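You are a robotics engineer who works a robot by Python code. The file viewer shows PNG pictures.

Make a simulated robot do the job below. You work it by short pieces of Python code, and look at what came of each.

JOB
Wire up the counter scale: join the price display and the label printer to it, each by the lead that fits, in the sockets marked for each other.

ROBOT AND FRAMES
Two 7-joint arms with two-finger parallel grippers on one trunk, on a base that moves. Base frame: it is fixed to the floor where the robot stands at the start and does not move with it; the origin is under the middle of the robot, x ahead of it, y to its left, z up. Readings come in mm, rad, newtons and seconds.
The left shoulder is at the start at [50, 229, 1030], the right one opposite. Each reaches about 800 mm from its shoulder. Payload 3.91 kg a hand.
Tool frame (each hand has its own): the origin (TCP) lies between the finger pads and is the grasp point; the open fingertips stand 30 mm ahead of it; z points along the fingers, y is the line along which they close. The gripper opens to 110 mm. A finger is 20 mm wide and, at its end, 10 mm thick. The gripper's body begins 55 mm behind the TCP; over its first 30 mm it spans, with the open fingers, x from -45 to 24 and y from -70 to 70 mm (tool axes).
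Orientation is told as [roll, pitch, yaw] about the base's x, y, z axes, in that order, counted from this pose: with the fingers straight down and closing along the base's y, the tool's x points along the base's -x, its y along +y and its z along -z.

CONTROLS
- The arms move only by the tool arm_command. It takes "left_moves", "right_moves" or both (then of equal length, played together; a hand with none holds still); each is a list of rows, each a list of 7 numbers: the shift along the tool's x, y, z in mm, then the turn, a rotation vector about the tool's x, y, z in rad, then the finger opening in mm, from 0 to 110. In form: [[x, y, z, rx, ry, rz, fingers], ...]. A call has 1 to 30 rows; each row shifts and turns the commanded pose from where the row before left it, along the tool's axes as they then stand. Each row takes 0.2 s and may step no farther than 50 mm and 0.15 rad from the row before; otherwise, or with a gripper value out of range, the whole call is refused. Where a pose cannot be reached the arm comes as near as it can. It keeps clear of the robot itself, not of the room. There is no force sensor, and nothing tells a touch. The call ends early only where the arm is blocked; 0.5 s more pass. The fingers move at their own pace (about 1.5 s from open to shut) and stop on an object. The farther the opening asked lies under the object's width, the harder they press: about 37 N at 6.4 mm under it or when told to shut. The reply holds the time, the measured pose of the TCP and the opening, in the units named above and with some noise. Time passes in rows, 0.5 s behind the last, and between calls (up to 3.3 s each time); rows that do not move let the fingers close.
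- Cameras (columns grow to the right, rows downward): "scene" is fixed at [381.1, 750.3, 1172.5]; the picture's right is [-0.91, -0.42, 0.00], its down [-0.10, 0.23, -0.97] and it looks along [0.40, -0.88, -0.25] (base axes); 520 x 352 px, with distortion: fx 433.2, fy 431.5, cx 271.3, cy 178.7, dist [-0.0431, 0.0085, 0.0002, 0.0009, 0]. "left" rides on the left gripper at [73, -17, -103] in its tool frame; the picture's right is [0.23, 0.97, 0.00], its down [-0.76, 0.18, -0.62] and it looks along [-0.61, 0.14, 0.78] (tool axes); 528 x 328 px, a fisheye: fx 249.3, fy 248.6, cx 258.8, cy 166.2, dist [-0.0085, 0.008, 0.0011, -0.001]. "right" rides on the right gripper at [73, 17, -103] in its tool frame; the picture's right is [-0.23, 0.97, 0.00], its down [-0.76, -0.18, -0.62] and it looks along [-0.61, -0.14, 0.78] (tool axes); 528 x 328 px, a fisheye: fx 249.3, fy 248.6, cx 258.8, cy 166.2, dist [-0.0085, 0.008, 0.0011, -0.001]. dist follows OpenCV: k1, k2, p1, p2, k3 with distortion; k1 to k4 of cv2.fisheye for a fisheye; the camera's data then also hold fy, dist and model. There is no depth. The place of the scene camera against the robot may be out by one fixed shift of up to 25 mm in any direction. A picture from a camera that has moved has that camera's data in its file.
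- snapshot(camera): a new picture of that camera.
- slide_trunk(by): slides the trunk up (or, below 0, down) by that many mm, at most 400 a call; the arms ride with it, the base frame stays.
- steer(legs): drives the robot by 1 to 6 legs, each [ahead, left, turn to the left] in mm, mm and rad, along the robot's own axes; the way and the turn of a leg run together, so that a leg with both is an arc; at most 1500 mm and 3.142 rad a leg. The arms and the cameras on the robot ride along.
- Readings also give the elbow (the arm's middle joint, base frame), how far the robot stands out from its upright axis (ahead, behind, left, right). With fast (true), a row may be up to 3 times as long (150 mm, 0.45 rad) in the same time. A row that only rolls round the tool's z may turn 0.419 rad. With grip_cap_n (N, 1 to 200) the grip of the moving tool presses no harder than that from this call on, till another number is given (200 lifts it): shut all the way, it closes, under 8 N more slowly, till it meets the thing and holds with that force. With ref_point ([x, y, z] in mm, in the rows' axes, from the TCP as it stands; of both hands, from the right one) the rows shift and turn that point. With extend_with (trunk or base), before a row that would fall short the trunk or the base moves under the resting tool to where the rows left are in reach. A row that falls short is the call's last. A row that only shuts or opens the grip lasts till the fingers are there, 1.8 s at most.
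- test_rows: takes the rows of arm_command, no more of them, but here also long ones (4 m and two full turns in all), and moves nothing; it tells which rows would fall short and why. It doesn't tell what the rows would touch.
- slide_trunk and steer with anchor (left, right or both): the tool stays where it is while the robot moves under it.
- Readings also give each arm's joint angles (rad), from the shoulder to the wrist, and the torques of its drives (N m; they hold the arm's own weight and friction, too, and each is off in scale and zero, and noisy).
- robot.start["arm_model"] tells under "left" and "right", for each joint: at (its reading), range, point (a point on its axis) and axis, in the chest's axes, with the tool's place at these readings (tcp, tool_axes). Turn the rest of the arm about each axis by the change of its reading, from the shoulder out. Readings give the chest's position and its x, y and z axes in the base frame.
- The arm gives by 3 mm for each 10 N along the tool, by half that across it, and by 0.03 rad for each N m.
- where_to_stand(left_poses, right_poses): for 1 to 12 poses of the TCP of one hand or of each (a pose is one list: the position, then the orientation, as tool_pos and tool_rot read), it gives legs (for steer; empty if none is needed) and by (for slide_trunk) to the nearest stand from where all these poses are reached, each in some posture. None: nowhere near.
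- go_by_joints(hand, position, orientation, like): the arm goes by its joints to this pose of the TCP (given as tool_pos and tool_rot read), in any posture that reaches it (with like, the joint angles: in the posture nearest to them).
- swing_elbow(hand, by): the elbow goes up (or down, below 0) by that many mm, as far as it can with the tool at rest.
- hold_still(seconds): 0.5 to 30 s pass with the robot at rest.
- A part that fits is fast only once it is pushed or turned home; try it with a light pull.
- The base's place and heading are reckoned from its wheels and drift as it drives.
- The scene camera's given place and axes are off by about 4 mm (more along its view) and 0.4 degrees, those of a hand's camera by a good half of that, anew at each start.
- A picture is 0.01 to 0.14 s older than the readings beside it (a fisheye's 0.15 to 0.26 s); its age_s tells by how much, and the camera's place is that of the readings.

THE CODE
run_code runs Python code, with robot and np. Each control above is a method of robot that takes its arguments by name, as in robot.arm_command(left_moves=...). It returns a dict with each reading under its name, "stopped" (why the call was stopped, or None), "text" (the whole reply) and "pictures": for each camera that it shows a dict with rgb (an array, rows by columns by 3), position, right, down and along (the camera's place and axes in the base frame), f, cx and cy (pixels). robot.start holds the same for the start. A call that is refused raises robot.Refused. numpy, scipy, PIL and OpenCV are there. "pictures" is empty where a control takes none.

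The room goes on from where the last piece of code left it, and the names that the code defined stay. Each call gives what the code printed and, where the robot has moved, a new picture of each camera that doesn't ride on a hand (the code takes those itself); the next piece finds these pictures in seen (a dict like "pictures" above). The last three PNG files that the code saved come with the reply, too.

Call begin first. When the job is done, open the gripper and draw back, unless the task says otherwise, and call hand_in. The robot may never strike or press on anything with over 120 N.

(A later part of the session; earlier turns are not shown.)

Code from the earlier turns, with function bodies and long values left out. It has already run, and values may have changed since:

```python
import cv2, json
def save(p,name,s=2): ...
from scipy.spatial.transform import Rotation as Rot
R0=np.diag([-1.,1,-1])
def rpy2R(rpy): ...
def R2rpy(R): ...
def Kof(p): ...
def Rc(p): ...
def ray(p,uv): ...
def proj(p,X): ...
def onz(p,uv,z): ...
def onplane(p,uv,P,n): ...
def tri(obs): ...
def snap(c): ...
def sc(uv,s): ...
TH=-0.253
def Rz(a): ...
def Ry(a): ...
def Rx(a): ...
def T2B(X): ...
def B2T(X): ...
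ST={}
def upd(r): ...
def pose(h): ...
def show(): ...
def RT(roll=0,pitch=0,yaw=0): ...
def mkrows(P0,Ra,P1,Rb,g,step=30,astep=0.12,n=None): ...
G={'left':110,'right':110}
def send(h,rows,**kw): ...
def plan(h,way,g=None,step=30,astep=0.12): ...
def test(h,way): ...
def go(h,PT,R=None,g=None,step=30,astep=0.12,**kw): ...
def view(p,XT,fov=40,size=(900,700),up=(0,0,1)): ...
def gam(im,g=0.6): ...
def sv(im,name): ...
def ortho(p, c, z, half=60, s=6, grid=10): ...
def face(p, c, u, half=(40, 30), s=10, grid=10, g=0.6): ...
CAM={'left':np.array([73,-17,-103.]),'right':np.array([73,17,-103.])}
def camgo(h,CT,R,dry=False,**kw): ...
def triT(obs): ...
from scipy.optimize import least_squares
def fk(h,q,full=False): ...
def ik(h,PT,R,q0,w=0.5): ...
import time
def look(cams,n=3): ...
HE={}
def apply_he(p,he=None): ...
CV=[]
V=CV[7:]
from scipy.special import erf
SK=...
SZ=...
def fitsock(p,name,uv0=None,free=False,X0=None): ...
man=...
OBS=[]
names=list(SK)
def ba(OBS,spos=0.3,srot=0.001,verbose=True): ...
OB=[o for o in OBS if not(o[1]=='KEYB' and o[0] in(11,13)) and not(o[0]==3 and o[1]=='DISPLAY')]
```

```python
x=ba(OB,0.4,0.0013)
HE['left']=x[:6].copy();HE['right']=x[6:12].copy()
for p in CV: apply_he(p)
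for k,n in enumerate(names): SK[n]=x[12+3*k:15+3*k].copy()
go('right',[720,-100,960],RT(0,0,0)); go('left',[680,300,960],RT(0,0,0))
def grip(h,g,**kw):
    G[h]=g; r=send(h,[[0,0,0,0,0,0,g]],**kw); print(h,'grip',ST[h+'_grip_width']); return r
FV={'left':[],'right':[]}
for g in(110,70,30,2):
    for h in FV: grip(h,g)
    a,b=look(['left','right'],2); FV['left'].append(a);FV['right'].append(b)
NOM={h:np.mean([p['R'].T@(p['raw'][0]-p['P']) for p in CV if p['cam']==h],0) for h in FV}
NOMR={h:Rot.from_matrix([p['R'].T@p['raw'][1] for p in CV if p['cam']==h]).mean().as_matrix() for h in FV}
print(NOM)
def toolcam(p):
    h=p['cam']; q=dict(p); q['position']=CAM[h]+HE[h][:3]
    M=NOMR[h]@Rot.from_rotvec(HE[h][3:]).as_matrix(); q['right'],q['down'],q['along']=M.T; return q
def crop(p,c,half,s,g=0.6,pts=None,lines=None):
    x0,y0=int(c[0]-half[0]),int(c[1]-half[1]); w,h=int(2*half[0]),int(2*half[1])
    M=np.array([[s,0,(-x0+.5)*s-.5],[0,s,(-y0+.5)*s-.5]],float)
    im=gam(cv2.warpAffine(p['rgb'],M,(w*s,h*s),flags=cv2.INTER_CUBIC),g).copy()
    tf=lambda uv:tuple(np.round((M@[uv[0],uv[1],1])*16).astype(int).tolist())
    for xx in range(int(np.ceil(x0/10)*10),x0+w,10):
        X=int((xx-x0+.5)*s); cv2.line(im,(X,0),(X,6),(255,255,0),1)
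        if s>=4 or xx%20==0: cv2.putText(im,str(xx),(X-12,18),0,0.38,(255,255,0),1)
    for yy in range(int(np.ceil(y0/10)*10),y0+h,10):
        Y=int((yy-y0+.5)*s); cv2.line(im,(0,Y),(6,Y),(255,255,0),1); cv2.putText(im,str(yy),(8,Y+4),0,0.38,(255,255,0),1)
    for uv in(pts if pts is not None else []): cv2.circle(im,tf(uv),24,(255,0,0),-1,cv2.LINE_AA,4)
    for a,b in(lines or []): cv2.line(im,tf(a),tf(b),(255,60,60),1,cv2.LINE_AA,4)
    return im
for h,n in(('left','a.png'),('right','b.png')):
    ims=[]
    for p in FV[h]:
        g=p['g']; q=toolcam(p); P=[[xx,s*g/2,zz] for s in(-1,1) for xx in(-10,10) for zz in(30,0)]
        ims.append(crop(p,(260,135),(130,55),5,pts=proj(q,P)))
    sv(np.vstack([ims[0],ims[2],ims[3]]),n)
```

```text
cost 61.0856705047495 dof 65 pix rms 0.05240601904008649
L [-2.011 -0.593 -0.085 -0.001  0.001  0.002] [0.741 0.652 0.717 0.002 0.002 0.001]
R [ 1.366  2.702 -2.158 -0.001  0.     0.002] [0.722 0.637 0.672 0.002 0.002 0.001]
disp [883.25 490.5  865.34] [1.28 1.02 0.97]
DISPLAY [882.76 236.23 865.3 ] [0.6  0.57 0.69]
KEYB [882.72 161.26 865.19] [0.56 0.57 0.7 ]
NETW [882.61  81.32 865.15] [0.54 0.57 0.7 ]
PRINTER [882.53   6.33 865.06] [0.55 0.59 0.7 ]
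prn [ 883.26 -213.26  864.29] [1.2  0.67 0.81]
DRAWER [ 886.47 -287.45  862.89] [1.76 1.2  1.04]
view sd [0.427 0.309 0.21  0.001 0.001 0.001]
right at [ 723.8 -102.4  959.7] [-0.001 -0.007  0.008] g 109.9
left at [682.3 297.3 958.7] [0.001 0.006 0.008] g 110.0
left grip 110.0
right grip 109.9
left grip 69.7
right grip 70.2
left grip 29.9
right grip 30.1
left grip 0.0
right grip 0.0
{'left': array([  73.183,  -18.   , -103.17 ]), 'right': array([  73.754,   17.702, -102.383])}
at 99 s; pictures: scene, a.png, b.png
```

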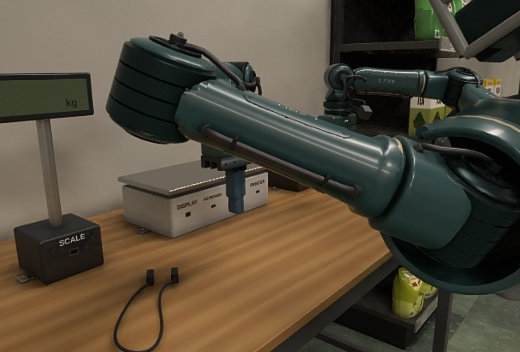

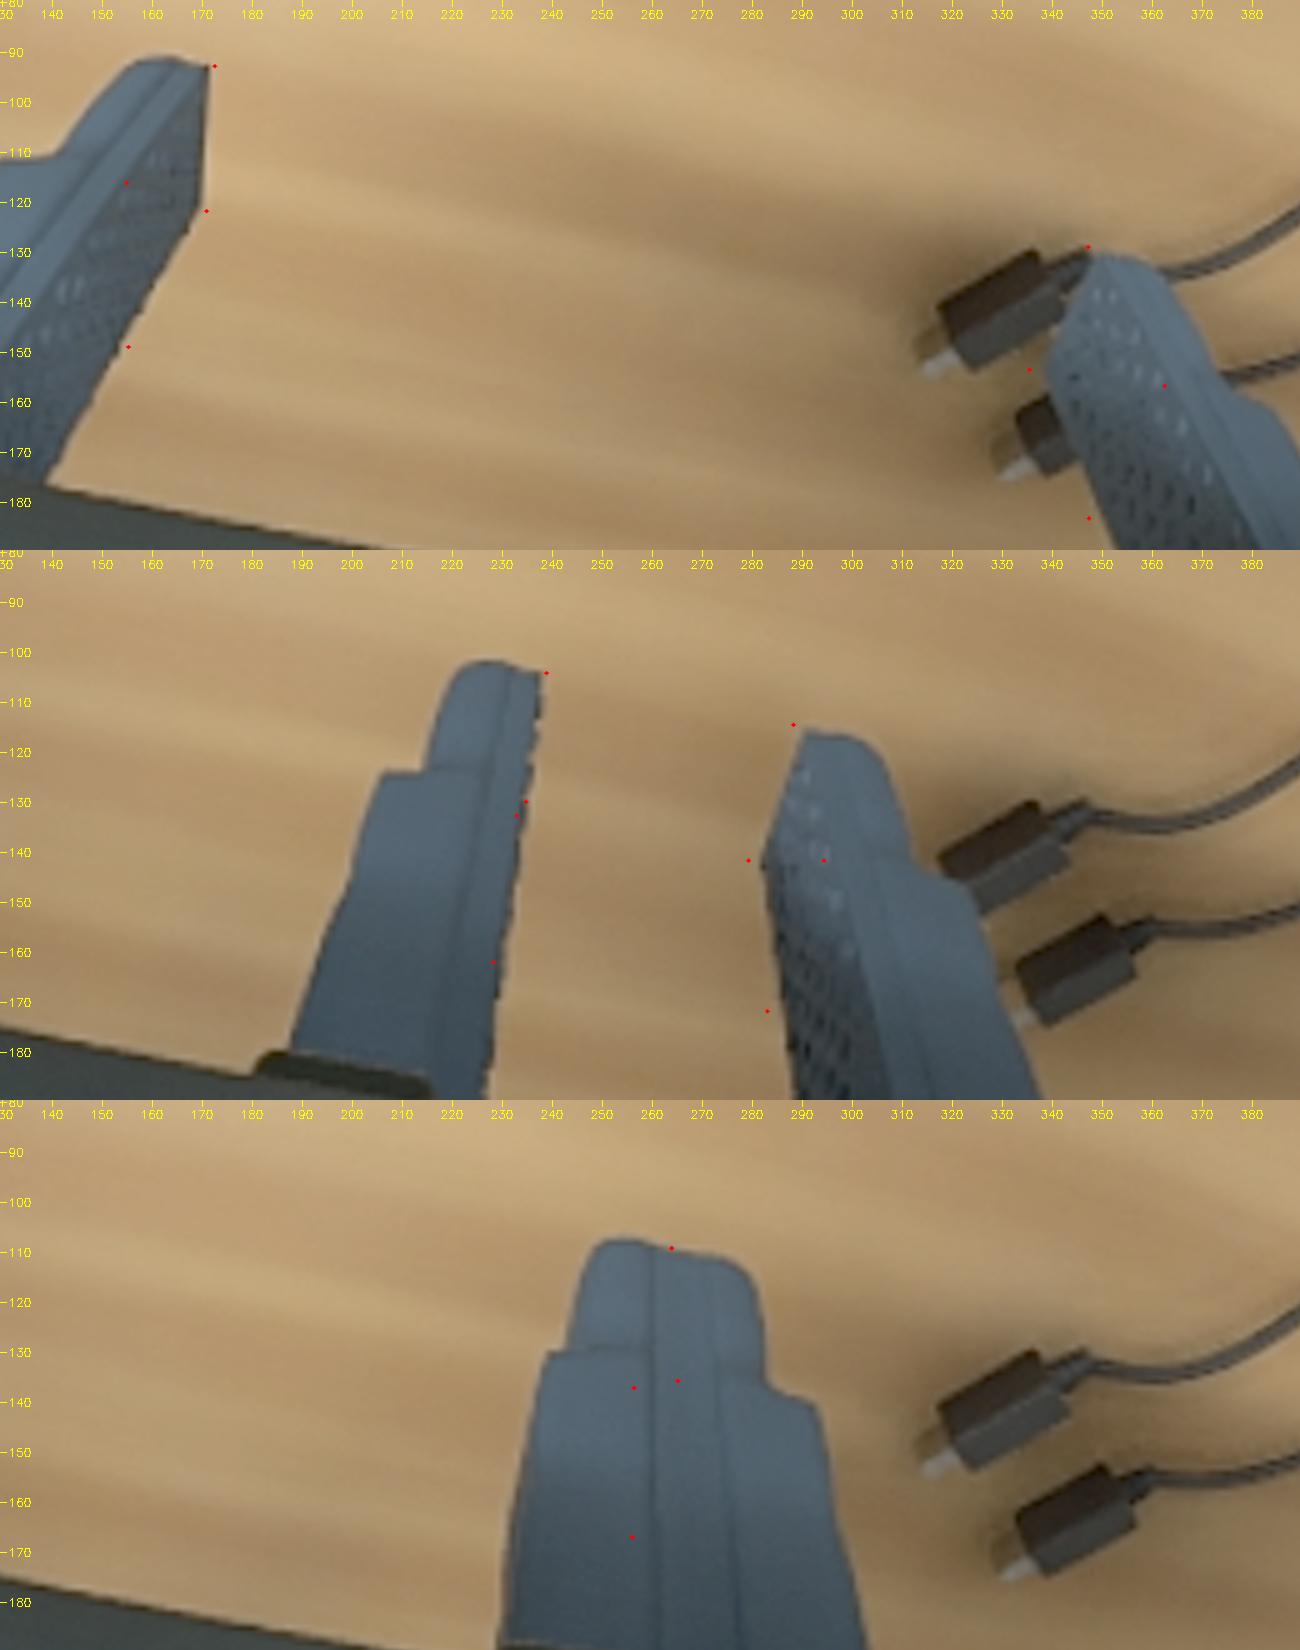

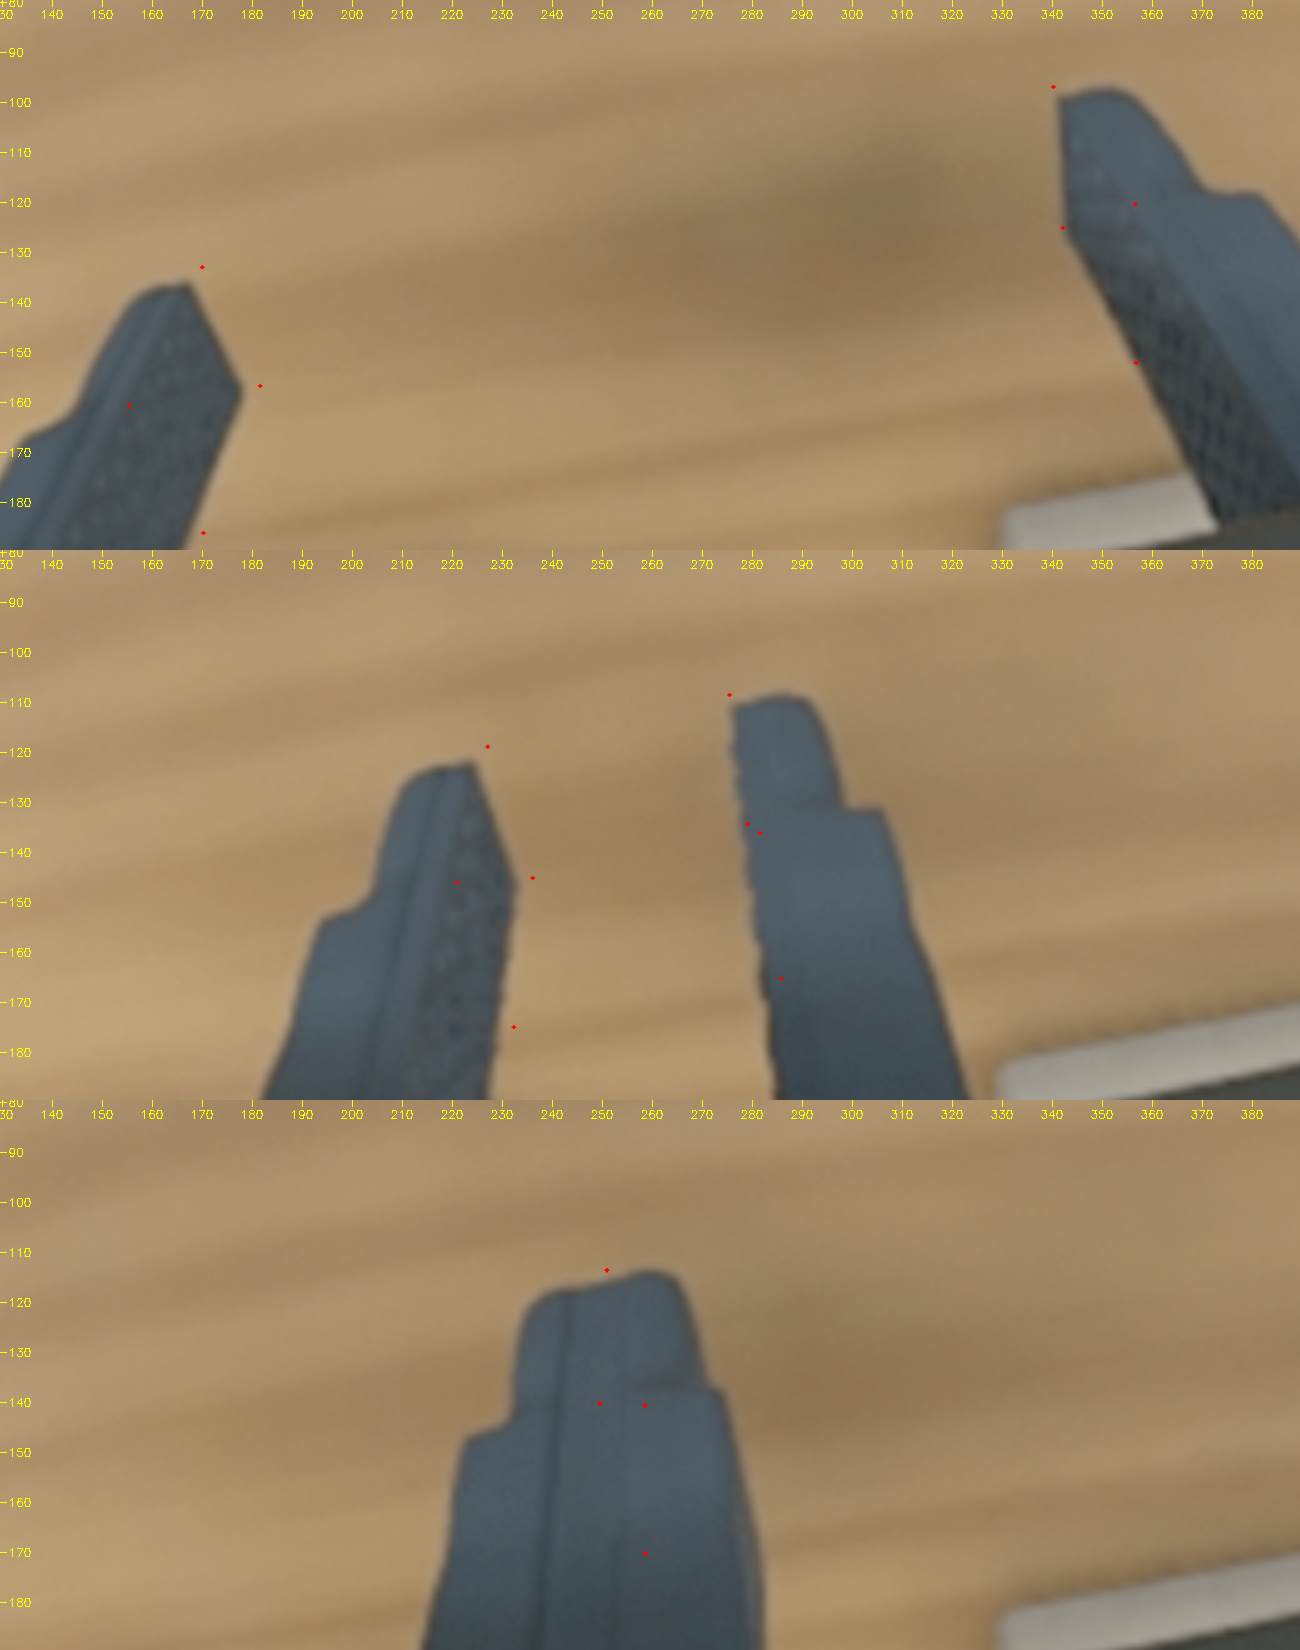

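```python
ZT=823.
go('left',[725,398,905],RT(0,0,-0.66),g=40)
test('right',[([700,150,900],RT(0,-0.6,0.7))])
go('right',[700,150,900],RT(0,-0.6,0.7),g=110)
La,Ra=look(['left','right'],2)
save(La,'left.png');save(Ra,'right.png')
sv(crop(La,proj(La,T2B([745,408,832])),(70,50),9),'a.png'); show()
```

```text
left at [725.6 399.2 905.7] [ 0.002 -0.002 -0.664] g 40.2
every row is in reach
right at [693.9 151.  900.5] [-0.006 -0.602  0.705] g 109.6
left T [724.3 398.9 905.8] rpyT [ 0.006 -0.002 -0.658] g 40.2 q [1.925, 0.873, -1.843, 1.719, -1.354, 1.541, -2.985] elb [ 502.  603. 1100.]
right T [693.9 150.6 900.7] rpyT [-0.005 -0.601  0.703] g 109.6 q [1.838, 0.503, -1.77, 2.04, -1.885, 1.021, -2.168] elb [ 570. -215. 1101.]
base [249.3 149.1   0. ] -0.255 chest z 1031.7 out [527.0, 295.0, 523.0, 422.0]
at 104 s; pictures: scene, left.png, right.png, a.png
```

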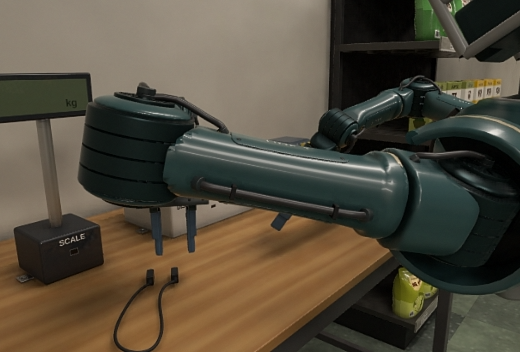

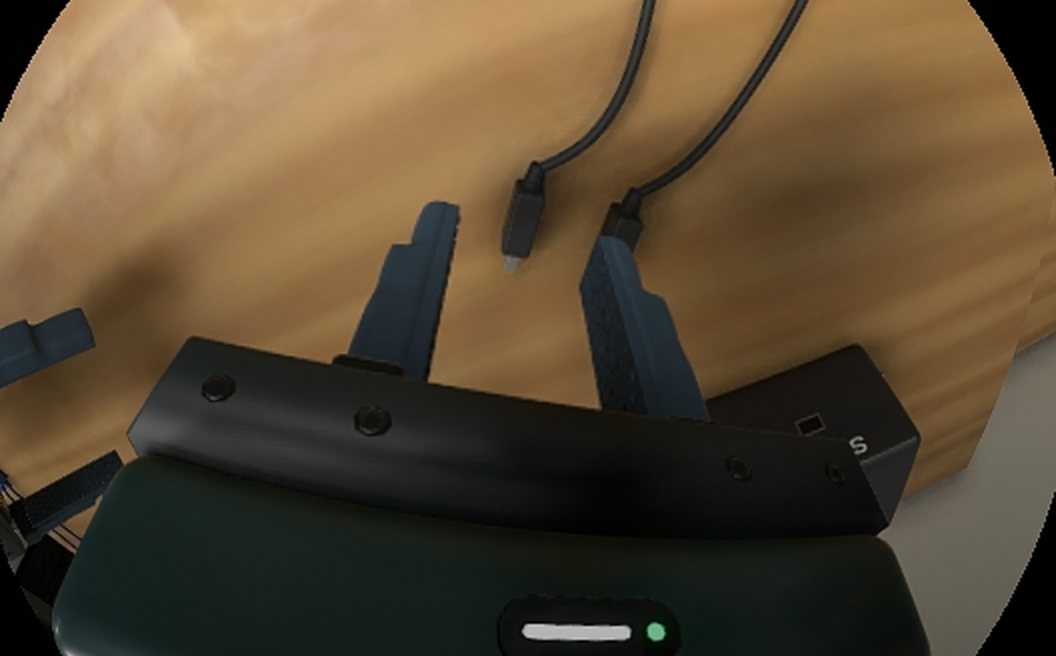

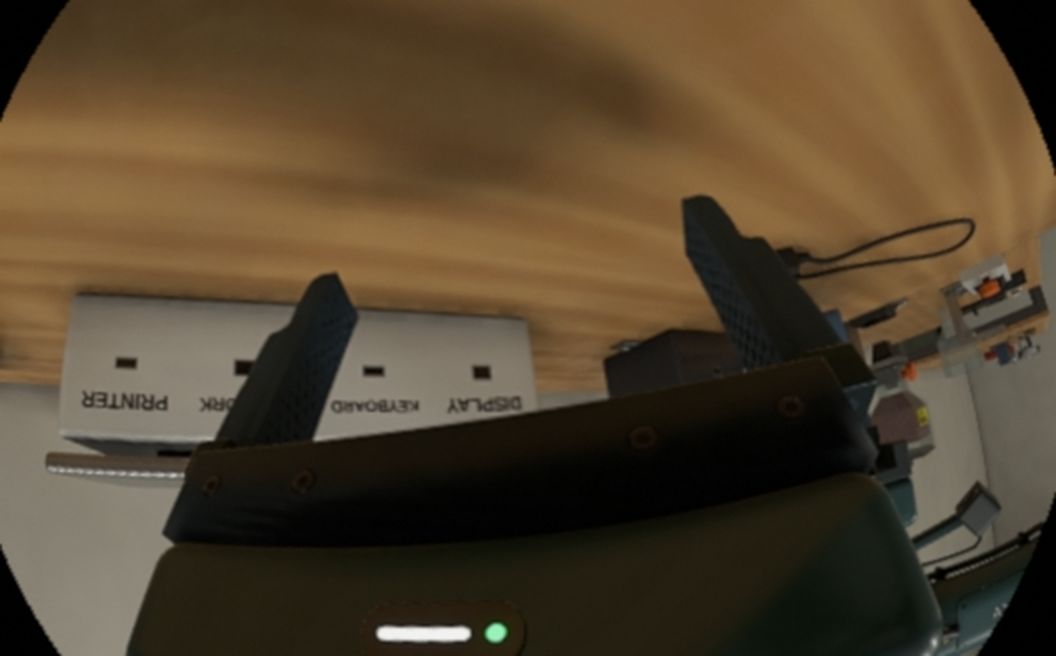

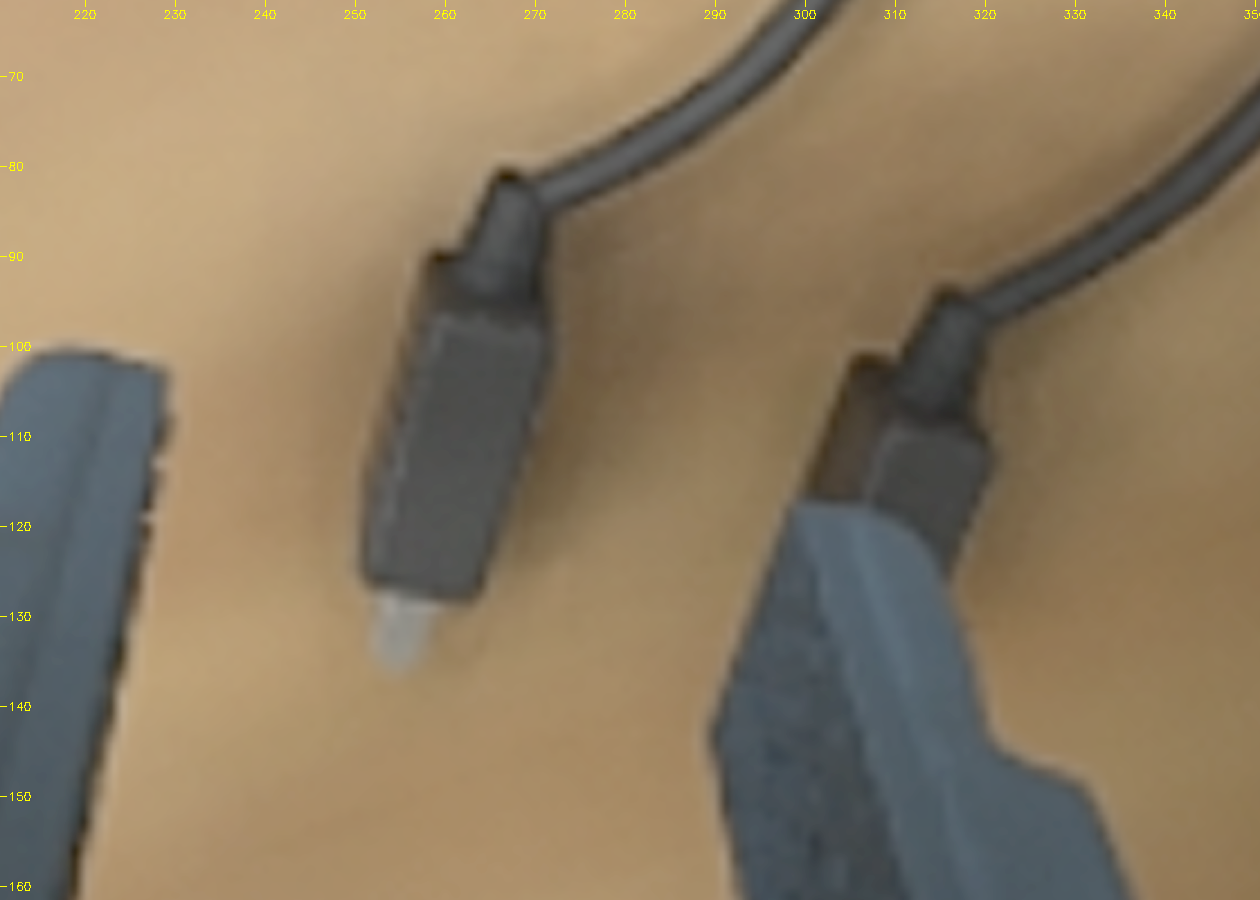

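```python
from scipy.ndimage import gaussian_filter
def boxpl(lo,hi):
    N=np.vstack([np.eye(3),-np.eye(3)]); return N,np.r_[hi,-np.array(lo)]
def plugparts(d):
    L,W,T,l,w,t=d[:6]; c=d[6] if len(d)>6 else 0.8
    N,D=boxpl([-L,-W/2,-T/2],[0,W/2,T/2])
    ex=[];ed=[];r=0.6
    for a in range(6):
        for b in range(a+1,6):
            if abs(N[a]@N[b])<.1: ex.append(N[a]+N[b]); ed.append(D[a]+D[b]-r)
    body=(np.vstack([N,ex]),np.r_[D,ed],np.r_[np.arange(6),[6]*12])
    N,D=boxpl([0,-w/2,-t/2],[l,w/2,t/2])
    ex=[[1,2,0],[1,-2,0],[1,0,2],[1,0,-2]]; ed=[l+w-2*c]*2+[l+t-2*c]*2
    tip=(np.vstack([N,ex]),np.r_[D,ed],np.r_[np.arange(6),[1,4,2,5]])
    an=np.arange(8)*np.pi/4; N=np.vstack([np.c_[np.full(8,-.12),np.cos(an),np.sin(an)],[[1,0,0],[-1,0,0]]])
    sr=(N,np.r_[np.full(8,3.6+.12*L),-L,L+10],np.zeros(10,int))
    return [body,tip,sr]
def cast(o,Dr,part):
    N,D,lab=part; den=Dr@N.T; num=D-N@o
    with np.errstate(divide='ignore',invalid='ignore'): t=num/den
    tin=np.where(den<0,t,-1e9); k=tin.argmax(1); t0=tin[np.arange(len(k)),k]; t1=np.where(den>0,t,1e9).min(1)
    return np.where((t0<t1)&(t0>0),t0,1e9),lab[k]
def fingerparts(g):
    out=[]
    for s in(-1,1):
        a=g/2+1
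        for (z0,z1,th) in((5,30,10),(-55,5,15)):
            y=sorted([s*a,s*(a+th)]); N,D=boxpl([-10,y[0],z0],[10,y[1],z1]); out.append((N,D,np.arange(6)))
    return out
def corners(d):
    L,W,T,l,w,t=d[:6]
    A=np.array([[x,y,z] for x in(-L,0) for y in(-W/2,W/2) for z in(-T/2,T/2)]); B=np.array([[x,y,z] for x in(0,l) for y in(-w/2,w/2) for z in(-t/2,t/2)])
    return A,B
EDG=[(i,j) for i in range(8) for j in range(i+1,8) if bin(i^j).count('1')==1]
def overlay(p,P,R,d,s=9,half=(40,35),g=0.55,extra=None,wire=True):
    A,B=corners(d); lines=[]; o=R.T@(p['position']-P); parts=plugparts(d)[:2]
    for C in(A,B):
        for i,j in EDG:
            ts=np.linspace(0,1,9); Q=C[i]+(C[j]-C[i])*ts[:,None]; M=(Q[1:]+Q[:-1])/2
            Dr=M-o; dist=np.linalg.norm(Dr,axis=1); Dr/=dist[:,None]
            tm=np.min([cast(o,Dr,pt)[0] for pt in parts],0); uv=proj(p,P+Q@R.T)
            lines+=[(uv[k],uv[k+1]) for k in range(8) if tm[k]>dist[k]-0.7]
    return crop(p,proj(p,P+R@[-8,0,0]),half,s,g,lines=(lines if wire else [])+(extra or []))
class Patch:
    def __init__(s,p,P,R,d,mar=5,ss=4,hands=None):
        A,B=corners(d); uv=proj(p,P+np.vstack([A,B])@R.T)
        x0,y0=np.maximum(np.floor(uv.min(0)-mar-3),0).astype(int); x1,y1=np.minimum(np.ceil(uv.max(0)+mar+3),[527,327]).astype(int)
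        s.p=p;s.ss=ss;s.h,s.w=y1-y0,x1-x0
        ys,xs=np.mgrid[0:s.h*ss,0:s.w*ss]; s.D=ray(p,np.c_[(xs.ravel()+.5)/ss-.5+x0,(ys.ravel()+.5)/ss-.5+y0])
        m=np.zeros((s.h,s.w),np.uint8); cv2.fillConvexPoly(m,cv2.convexHull(np.round(uv-[x0,y0]).astype(np.int32)),1)
        s.m=cv2.dilate(m,cv2.getStructuringElement(cv2.MORPH_ELLIPSE,(2*mar+1,2*mar+1)))>0
        s.tf=np.full(len(s.D),1e9); s.lf=np.zeros(len(s.D),int)
        for (Pg,Rg,g) in(hands if hands is not None else [(*camtool(p),p['g'])]):
            o=Rg.T@(p['position']-Pg); Dr=s.D@Rg
            for pt in fingerparts(g):
                t,l=cast(o,Dr,pt); k=t<s.tf; s.tf[k]=t[k]; s.lf[k]=21+l[k]
        s.I=(p['rgb'][y0:y1,x0:x1]/255.)**0.7*100; s.I=s.I[s.m]
        Y,X=np.mgrid[-1:1:s.h*1j,-1:1:s.w*1j]; s.X=X[s.m];s.Y=Y[s.m]
        s.sig=0.55 if p['cam']=='left' else 0.85
    def res(s,P,R,d):
        o=R.T@(s.p['position']-P); Dr=s.D@R; tb=s.tf.copy(); lab=np.where(tb<1e9,s.lf,-1)
        for k,pt in enumerate(plugparts(d)):
            t,l=cast(o,Dr,pt); m=t<tb; tb[m]=t[m]; lab[m]=7*k+l[m]
        lab=lab.reshape(s.h*s.ss,s.w*s.ss); cols=[]
        for l in np.unique(lab):
            c=cv2.resize((lab==l).astype(np.float32),(s.w,s.h),interpolation=cv2.INTER_AREA); c=gaussian_filter(c,s.sig*.85)[s.m]
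            cols.append(c)
            if l==-1:
                sh=gaussian_filter(cv2.resize((lab!=l).astype(np.float32),(s.w,s.h),interpolation=cv2.INTER_AREA),4)[s.m]
                cols+=[c*s.X,c*s.Y,c*s.X**2,c*s.Y**2,c*s.X*s.Y,c*sh,c*sh*s.X,c*sh*s.Y]
        A=np.array(cols).T; mu=s.I.mean(0)
        co=np.linalg.solve(A.T@A+0.02*np.eye(A.shape[1]),A.T@(s.I-mu))
        return (A@co+mu-s.I).ravel()
def camtool(p):
    # tool pose implied by the camera pose
    q=toolcam(p); R=Rc(p)@Rc(q).T; return p['position']-R@q['position'],R
def lm(f,x0,steps,it=12,verbose=False):
    x=np.array(x0,float); steps=np.array(steps,float); r=f(x); lam=1e-3
    for k in range(it):
        J=np.array([(f(x+np.eye(len(x))[i]*steps)-f(x-np.eye(len(x))[i]*steps))/2 for i in range(len(x))]).T
        H=J.T@J; ok=False
        for _ in range(6):
            dx=-np.linalg.solve(H+lam*np.diag(np.diag(H)+1e-6),J.T@r)
            best=min([(np.sum(f(x+a*dx*steps)**2),a) for a in(1,2)])
            if best[0]<r@r: x=x+best[1]*dx*steps; r=f(x); lam/=3; ok=True; break
            lam*=8
        if not ok or np.abs(dx).max()<0.05: break
    return x,np.sqrt(np.mean(r**2))
def PR(yaw,roll=0,pitch=0): return Rz(TH)@Rz(yaw)@Ry(pitch)@Rx(roll)
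DK=np.array([26,19,9,8,12,4.5,0.8])
Pk=onz(La,(256.8,127.8),ZT+19)-[0,0,9.5]; print(B2T(Pk))
VW=[La,FV['left'][3],CV[2],CV[3],CV[5]]
sv(np.hstack([overlay(p,Pk,PR(-0.66,np.pi/2),DK,s=5,half=(32,32)) for p in VW]),'a.png')
```

```text
[744.28  386.597 832.5  ]
at 104 s; pictures: a.png
```

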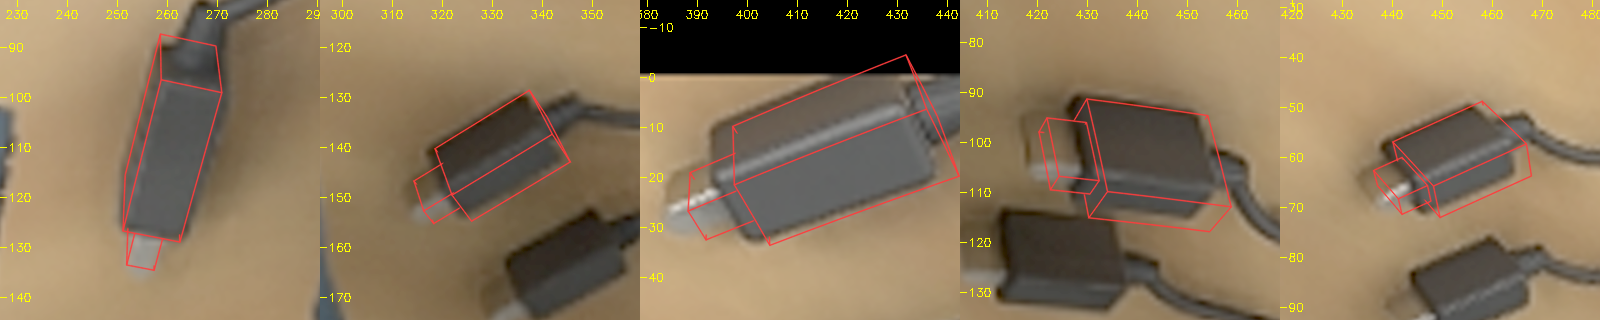

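```python
def fitdims(VW,P0,yaw,roll,d0):
    pa=[Patch(p,P0,PR(yaw,roll),d0) for p in VW]
    def f(x):
        R=PR(x[3],roll); d=np.r_[x[4:10],d0[6]]
        return np.concatenate([a.res(x[:3]+Rc(a.p)[:,:2]@x[10+2*i:12+2*i],R,d) for i,a in enumerate(pa)]+[x[10:]*15])
    x,e=lm(f,np.r_[P0,yaw,d0[:6],np.zeros(2*len(VW))],[.3]*3+[.015]+[.3]*6+[.3]*(2*len(VW)),it=10)
    print(B2T(x[:3]),x[3],x[4:10],x[10:],e); return x
t0=time.time()
VW=[La,FV['left'][3],CV[2],CV[5]]
xk=fitdims(VW,Pk+T2B([1.5,0,-1]),-0.66,np.pi/2,np.array([26,17.5,9,9,12,4.5,.8])); print(time.time()-t0)
DK=np.r_[xk[4:10],.8]
sv(np.hstack([overlay(p,xk[:3]+Rc(p)[:,:2]@xk[10+2*i:12+2*i],PR(xk[3],np.pi/2),DK,s=6,half=(32,32)) for i,p in enumerate(VW)]),'a.png')
print('table z',xk[2]-DK[1]/2)
# blue
Pb=onz(CV[7],(42,47),ZT+12)
VB=[CV[7],CV[9],FV['right'][3]]
sv(np.hstack([crop(p,proj(p,T2B([710,-340,832])),(40,40),6) for p in VB]),'b.png')
```

```text
[746.845 384.988 831.781] -0.6858624800454561 [26.946 17.136 10.908  9.326  7.746  2.163] [ 0.247 -1.348  0.084 -1.233 -0.959 -0.265 -0.607 -1.162] 3.410457237423584
38.06538796424866
table z 823.2133217783695
at 104 s; pictures: a.png, b.png
```

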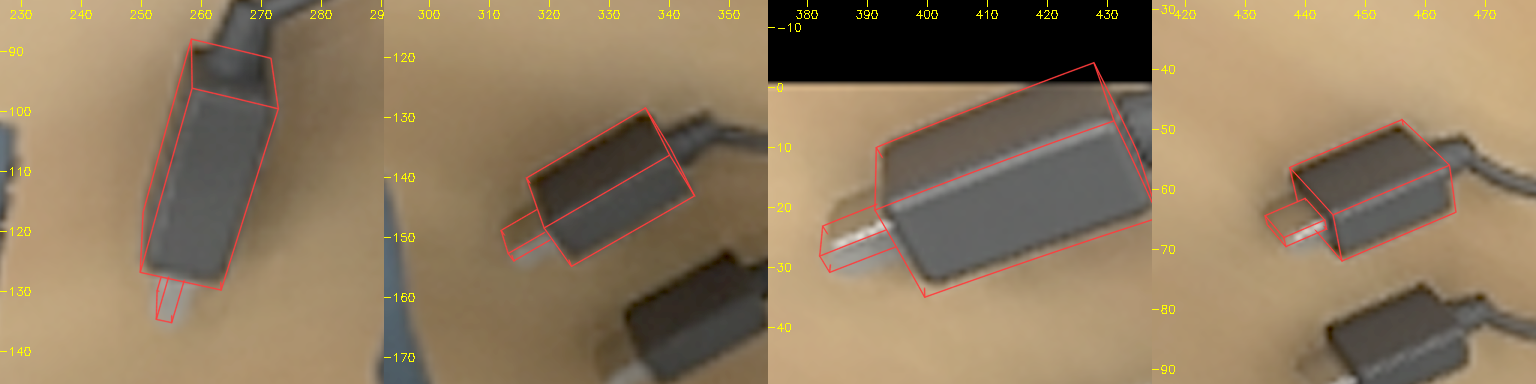

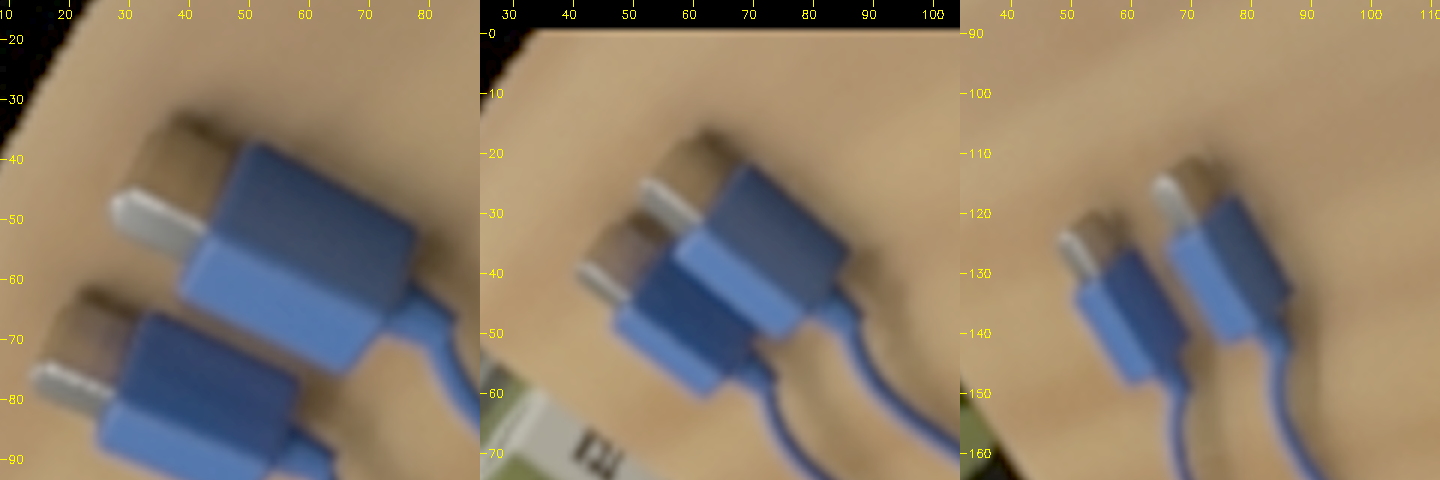

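```python
DK=np.array([26.5,17.5,9.5,9.5,12,4.5,.8])
def RG(yaw,roll=0,pitch=0): return Rz(TH)@Rz(yaw)@Rx(roll)@Ry(pitch)@R0   # roll about the plug axis, after pitch
test('left',[([736.5,393.5,863],RG(-0.68)),([736.5,393.5,890],RG(-0.68)),([740,200,890],RG(-0.68)),([740,50,890],RG(-0.68)),([750,70,865],RG(-0.68,-0.8))])
test('left',[([736.5,393.5,863],RG(-0.68)),([736.5,393.5,890],RG(-0.68)),([740,200,890],RG(-0.68)),([740,50,890],RG(-0.4)),([750,70,865],RG(-0.4,-0.8))])
# rail ends in the tool frame
q=toolcam(La)
for uv in([192,337],[129,434],[845,438],[888,525]):
    print([onplane(q,sc(uv,2),[xx,0,0],[1,0,0]).round(0) for xx in(20,24)])
```

```text
left hand would fall short: row 4, 5 (row 4: the arm would meet the other arm; short by 34.0 mm and 0.0 rad; another posture of the arm reaches the last pose; with extend_with the robot looks for a place from which the rows are in reach)
left hand would fall short: row 4, 5 (row 4: the arm would meet the other arm; short by 55.0 mm and 0.105 rad; another posture of the arm reaches the last pose; with extend_with the robot looks for a place from which the rows are in reach)
[array([ 20., -57., -53.]), array([ 24., -54., -57.])]
[array([ 20., -57., -73.]), array([ 24., -54., -75.])]
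[array([ 20.,  60., -52.]), array([ 24.,  54., -56.])]
[array([ 20.,  61., -73.]), array([ 24.,  55., -75.])]
at 104 s; pictures: scene
```

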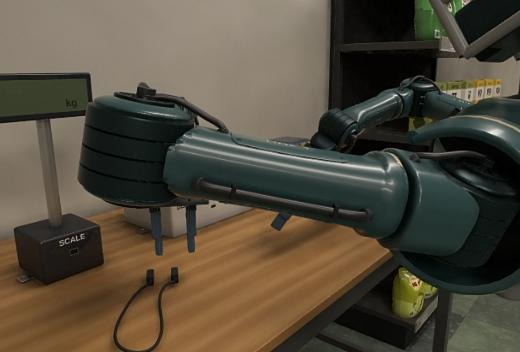

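```python
go('right',[700,-170,930],RG(0.7,0,-0.6))
test('left',[([736.5,393.5,863],RG(-0.68)),([736.5,393.5,890],RG(-0.68)),([740,200,890],RG(-0.68)),([740,70,890],RG(-0.4)),([750,90,865],RG(-0.4,-0.8))])
def cp(h,p=None):
    p=p or snap(h); 
    if 'raw' not in p:
        p=dict(p); p['cam']=h; p['P'],p['R']=pose(h); p['g']=ST[h+'_grip_width']; p['raw']=(np.array(p['position']),Rc(p)); apply_he(p)
    return camtool(p)
def gof(h,PT,R=None,g=None,step=30,astep=0.12,n=None,quiet=False,**kw):
    # relative move computed from the camera-implied tool pose
    if g is not None: G[h]=g
    P,Ra=cp(h); R=Ra if R is None else R
    r=send(h,mkrows(P,Ra,T2B(PT),R,G[h],step,astep,n),**kw)
    P,Rm=cp(h)
    if not quiet: print(h,'at',B2T(P).round(1),'err',(B2T(P)-PT).round(1),'rot err',B2T(Rot.from_matrix(Rm@R.T).as_rotvec()).round(3),'g',ST[h+'_grip_width'])
    return r
gof('left',[736.3,393.7,880],RG(-0.68),g=28)
gof('left',[736.3,393.7,864],RG(-0.68),step=10)
La=look('left',2); sv(crop(La,(265,120),(70,50),8),'a.png'); show()
```

```text
right at [ 700.8 -103.7  921.8] [-0.004 -0.601  0.693] g 109.6
every row is in reach
left at [736.4 393.4 881. ] err [ 0.1 -0.3  1. ] rot err [-0.001  0.002 -0.002] g 27.9
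left at [736.6 394.7 862.5] err [ 0.3  1.  -1.5] rot err [-0.001  0.003 -0.002] g 27.9
left T [736.4 394.9 863.2] rpyT [-0.002  0.003 -0.683] g 27.9 q [1.749, 0.855, -1.745, 1.681, -1.457, 1.522, -3.009] elb [ 515.  601. 1065.]
right T [ 700.5 -103.6  922. ] rpyT [-0.002 -0.602  0.694] g 109.6 q [1.518, 1.3, -1.342, 2.11, -1.566, 1.134, -3.014] elb [ 398. -375. 1031.]
base [249.2 149.    0. ] -0.255 chest z 1030.9 out [540.0, 295.0, 517.0, 587.0]
at 109 s; pictures: scene, a.png
```

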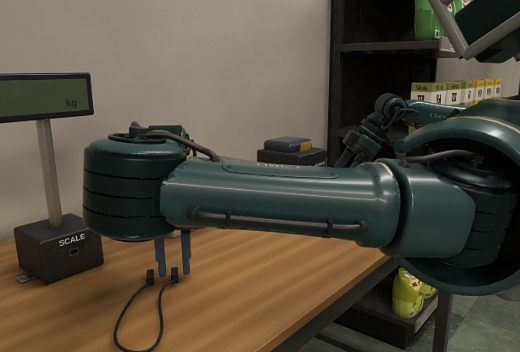

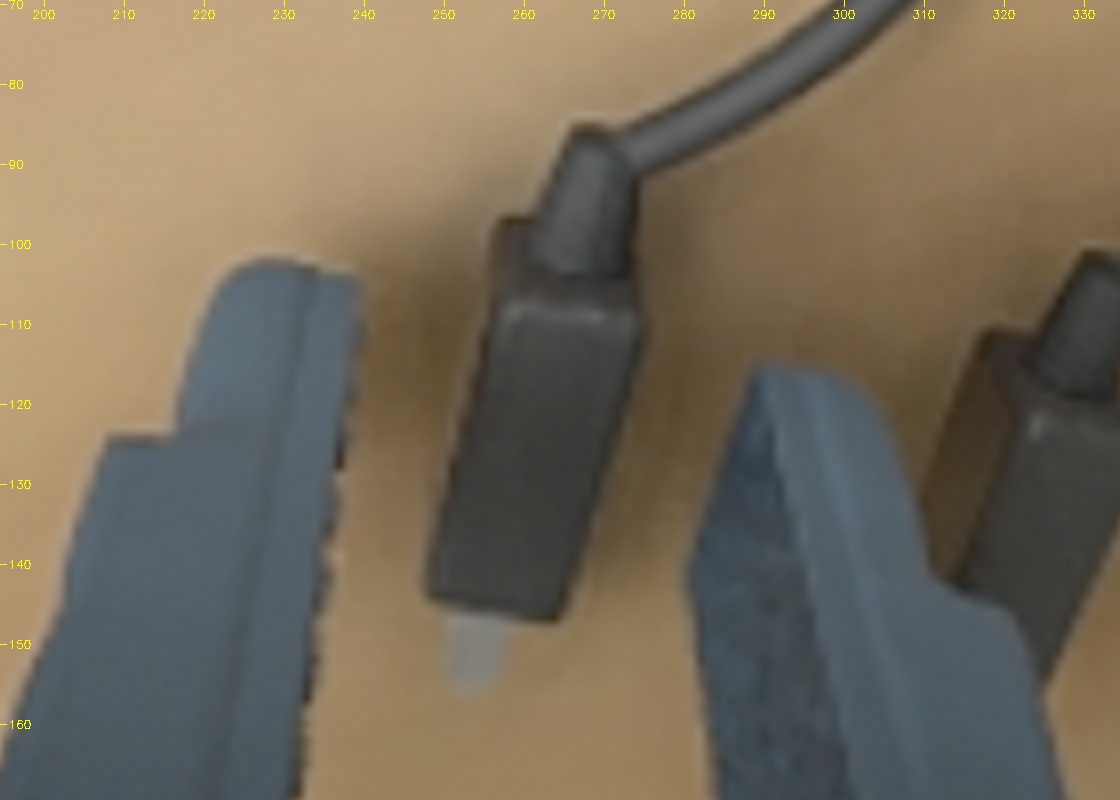

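```python
go('right',[690,-190,940],RG(0.3,0,-0.6))
grip('left',0,grip_cap_n=20)
gof('left',[736.6,394,890],RG(-0.66),step=8)
Lb=look('left',2); sv(crop(Lb,(265,120),(70,50),8),'a.png')
gof('left',[740,260,890],RG(-0.68),step=12)
Lc,Rb=look(['left','right'],1); save(Lc,'left.png');save(Rb,'right.png')
```

```text
right at [ 691.4 -190.4  941.9] [-0.003 -0.599  0.303] g 109.6
left grip 11.0
left at [736.1 395.5 891.1] err [-0.5  1.5  1.1] rot err [ 0.003 -0.005 -0.001] g 11.0
left at [740.6 259.4 890.1] err [ 0.6 -0.6  0.1] rot err [-0.003  0.005  0.002] g 11.0
at 118 s; pictures: scene, a.png, left.png, right.png
```

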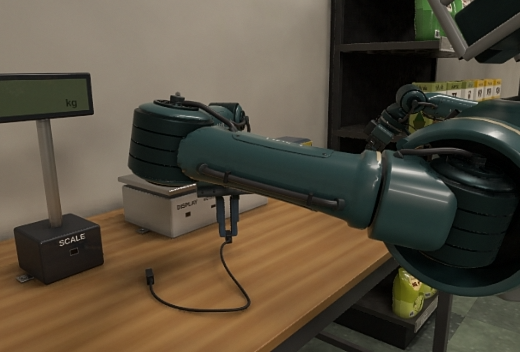

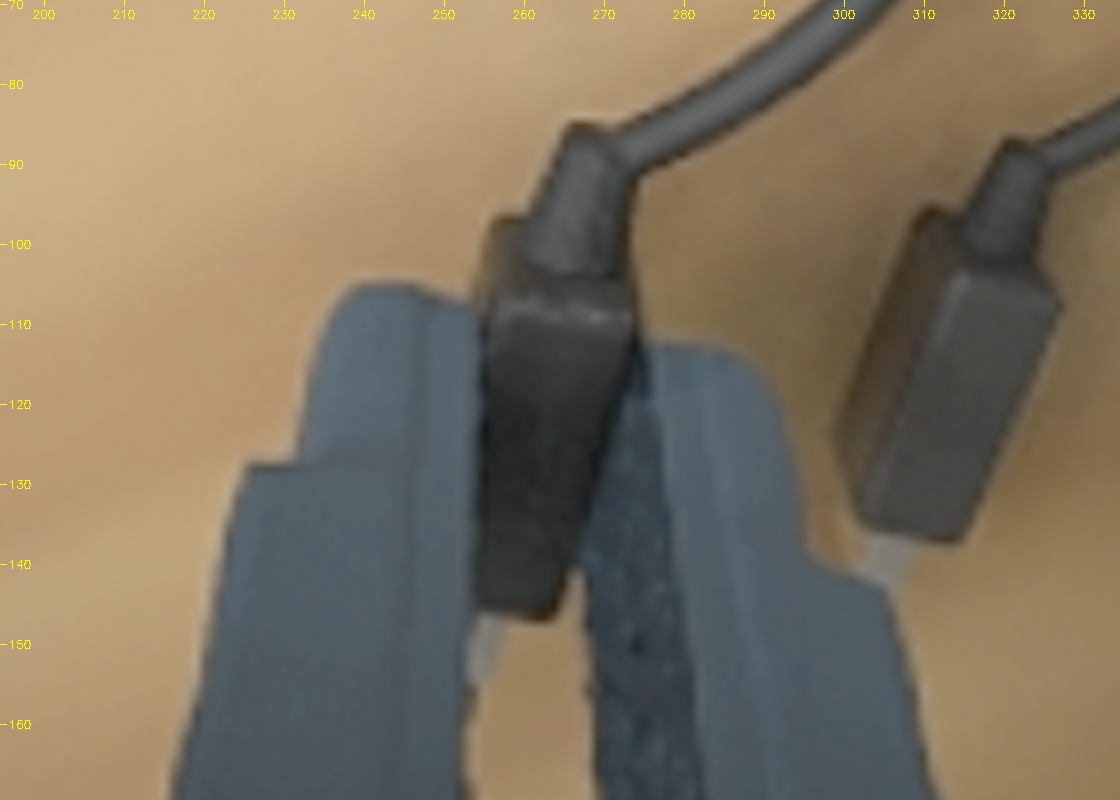

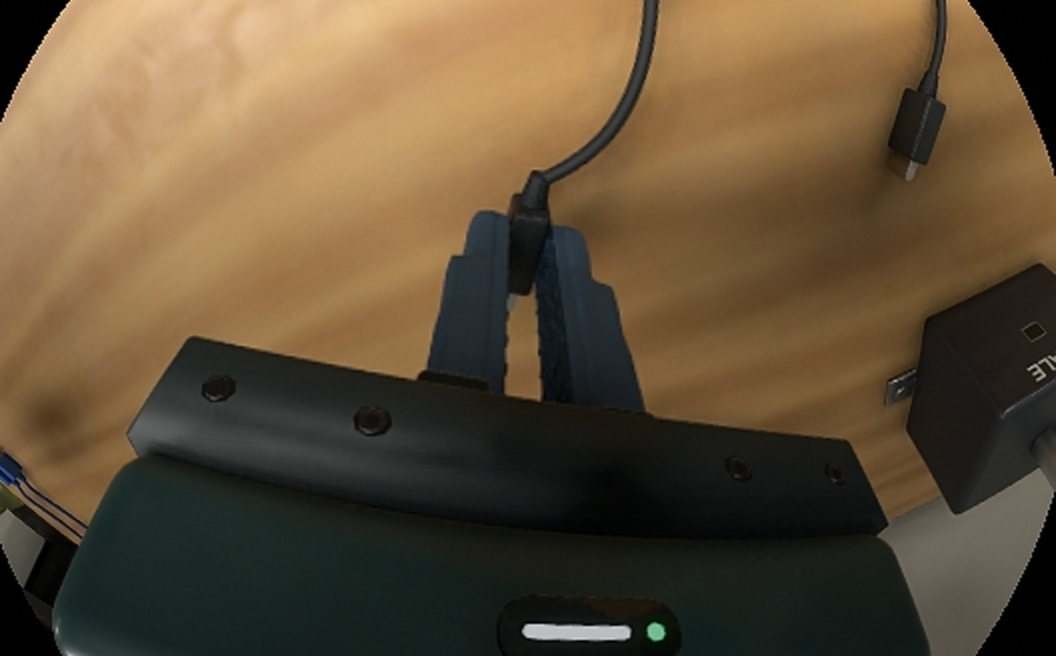

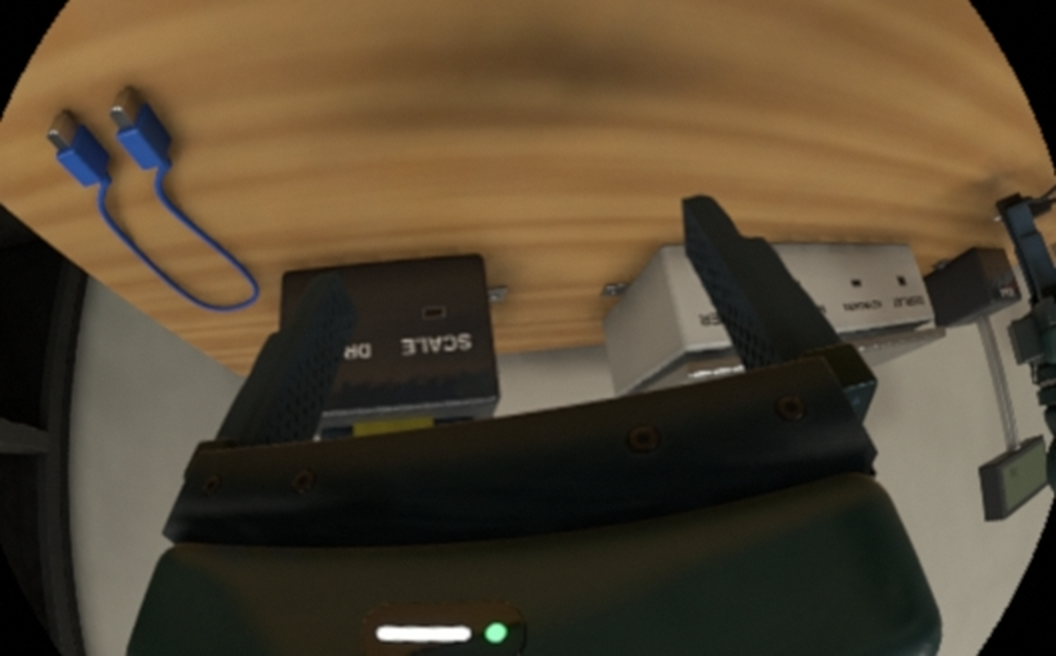

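```python
gof('left',[745,90,890],RG(-0.5),step=12)
La,Ra=look(['left','right'],1)
def rollto(h,yaw,roll,CT,pt,pitch=0,**kw):
    R=RG(yaw,roll,pitch); return gof(h,np.array(CT,float)-B2T(R@np.array(pt,float)),R,**kw)
rollto('left',-0.5,-0.8,[745,90,862],[0,0,31],astep=0.08)
Lb,Rb=look(['left','right'],1)
sv(np.vstack([np.hstack([La['rgb'],Lb['rgb']]),np.hstack([Ra['rgb'],Rb['rgb']])]),'a.png')
sv(np.hstack([crop(La,(275,90),(70,70),5),crop(Lb,(275,90),(70,70),5)]),'b.png'); show()
```

```text
left at [745.5  89.1 890. ] err [ 0.5 -0.9  0. ] rot err [ 0.002 -0.004 -0.003] g 11.0
left at [755.2 110.  881.7] err [-0.5  0.5 -1.9] rot err [-0.001  0.004  0.004] g 11.0
left T [755.9 110.4 881.6] rpyT [-0.798  0.004 -0.496] g 11.0 q [1.435, 0.255, -1.375, 1.1, -1.002, 1.396, -2.845] elb [603. 436. 991.]
right T [ 691.4 -190.1  941.6] rpyT [-0.001 -0.596  0.304] g 109.6 q [1.534, 1.478, -1.292, 2.133, -1.658, 1.218, -2.765] elb [ 347. -388. 1036.]
base [249.3 149.1   0. ] -0.255 chest z 1030.2 out [627.0, 295.0, 357.0, 599.0]
at 125 s; pictures: scene, a.png, b.png
```

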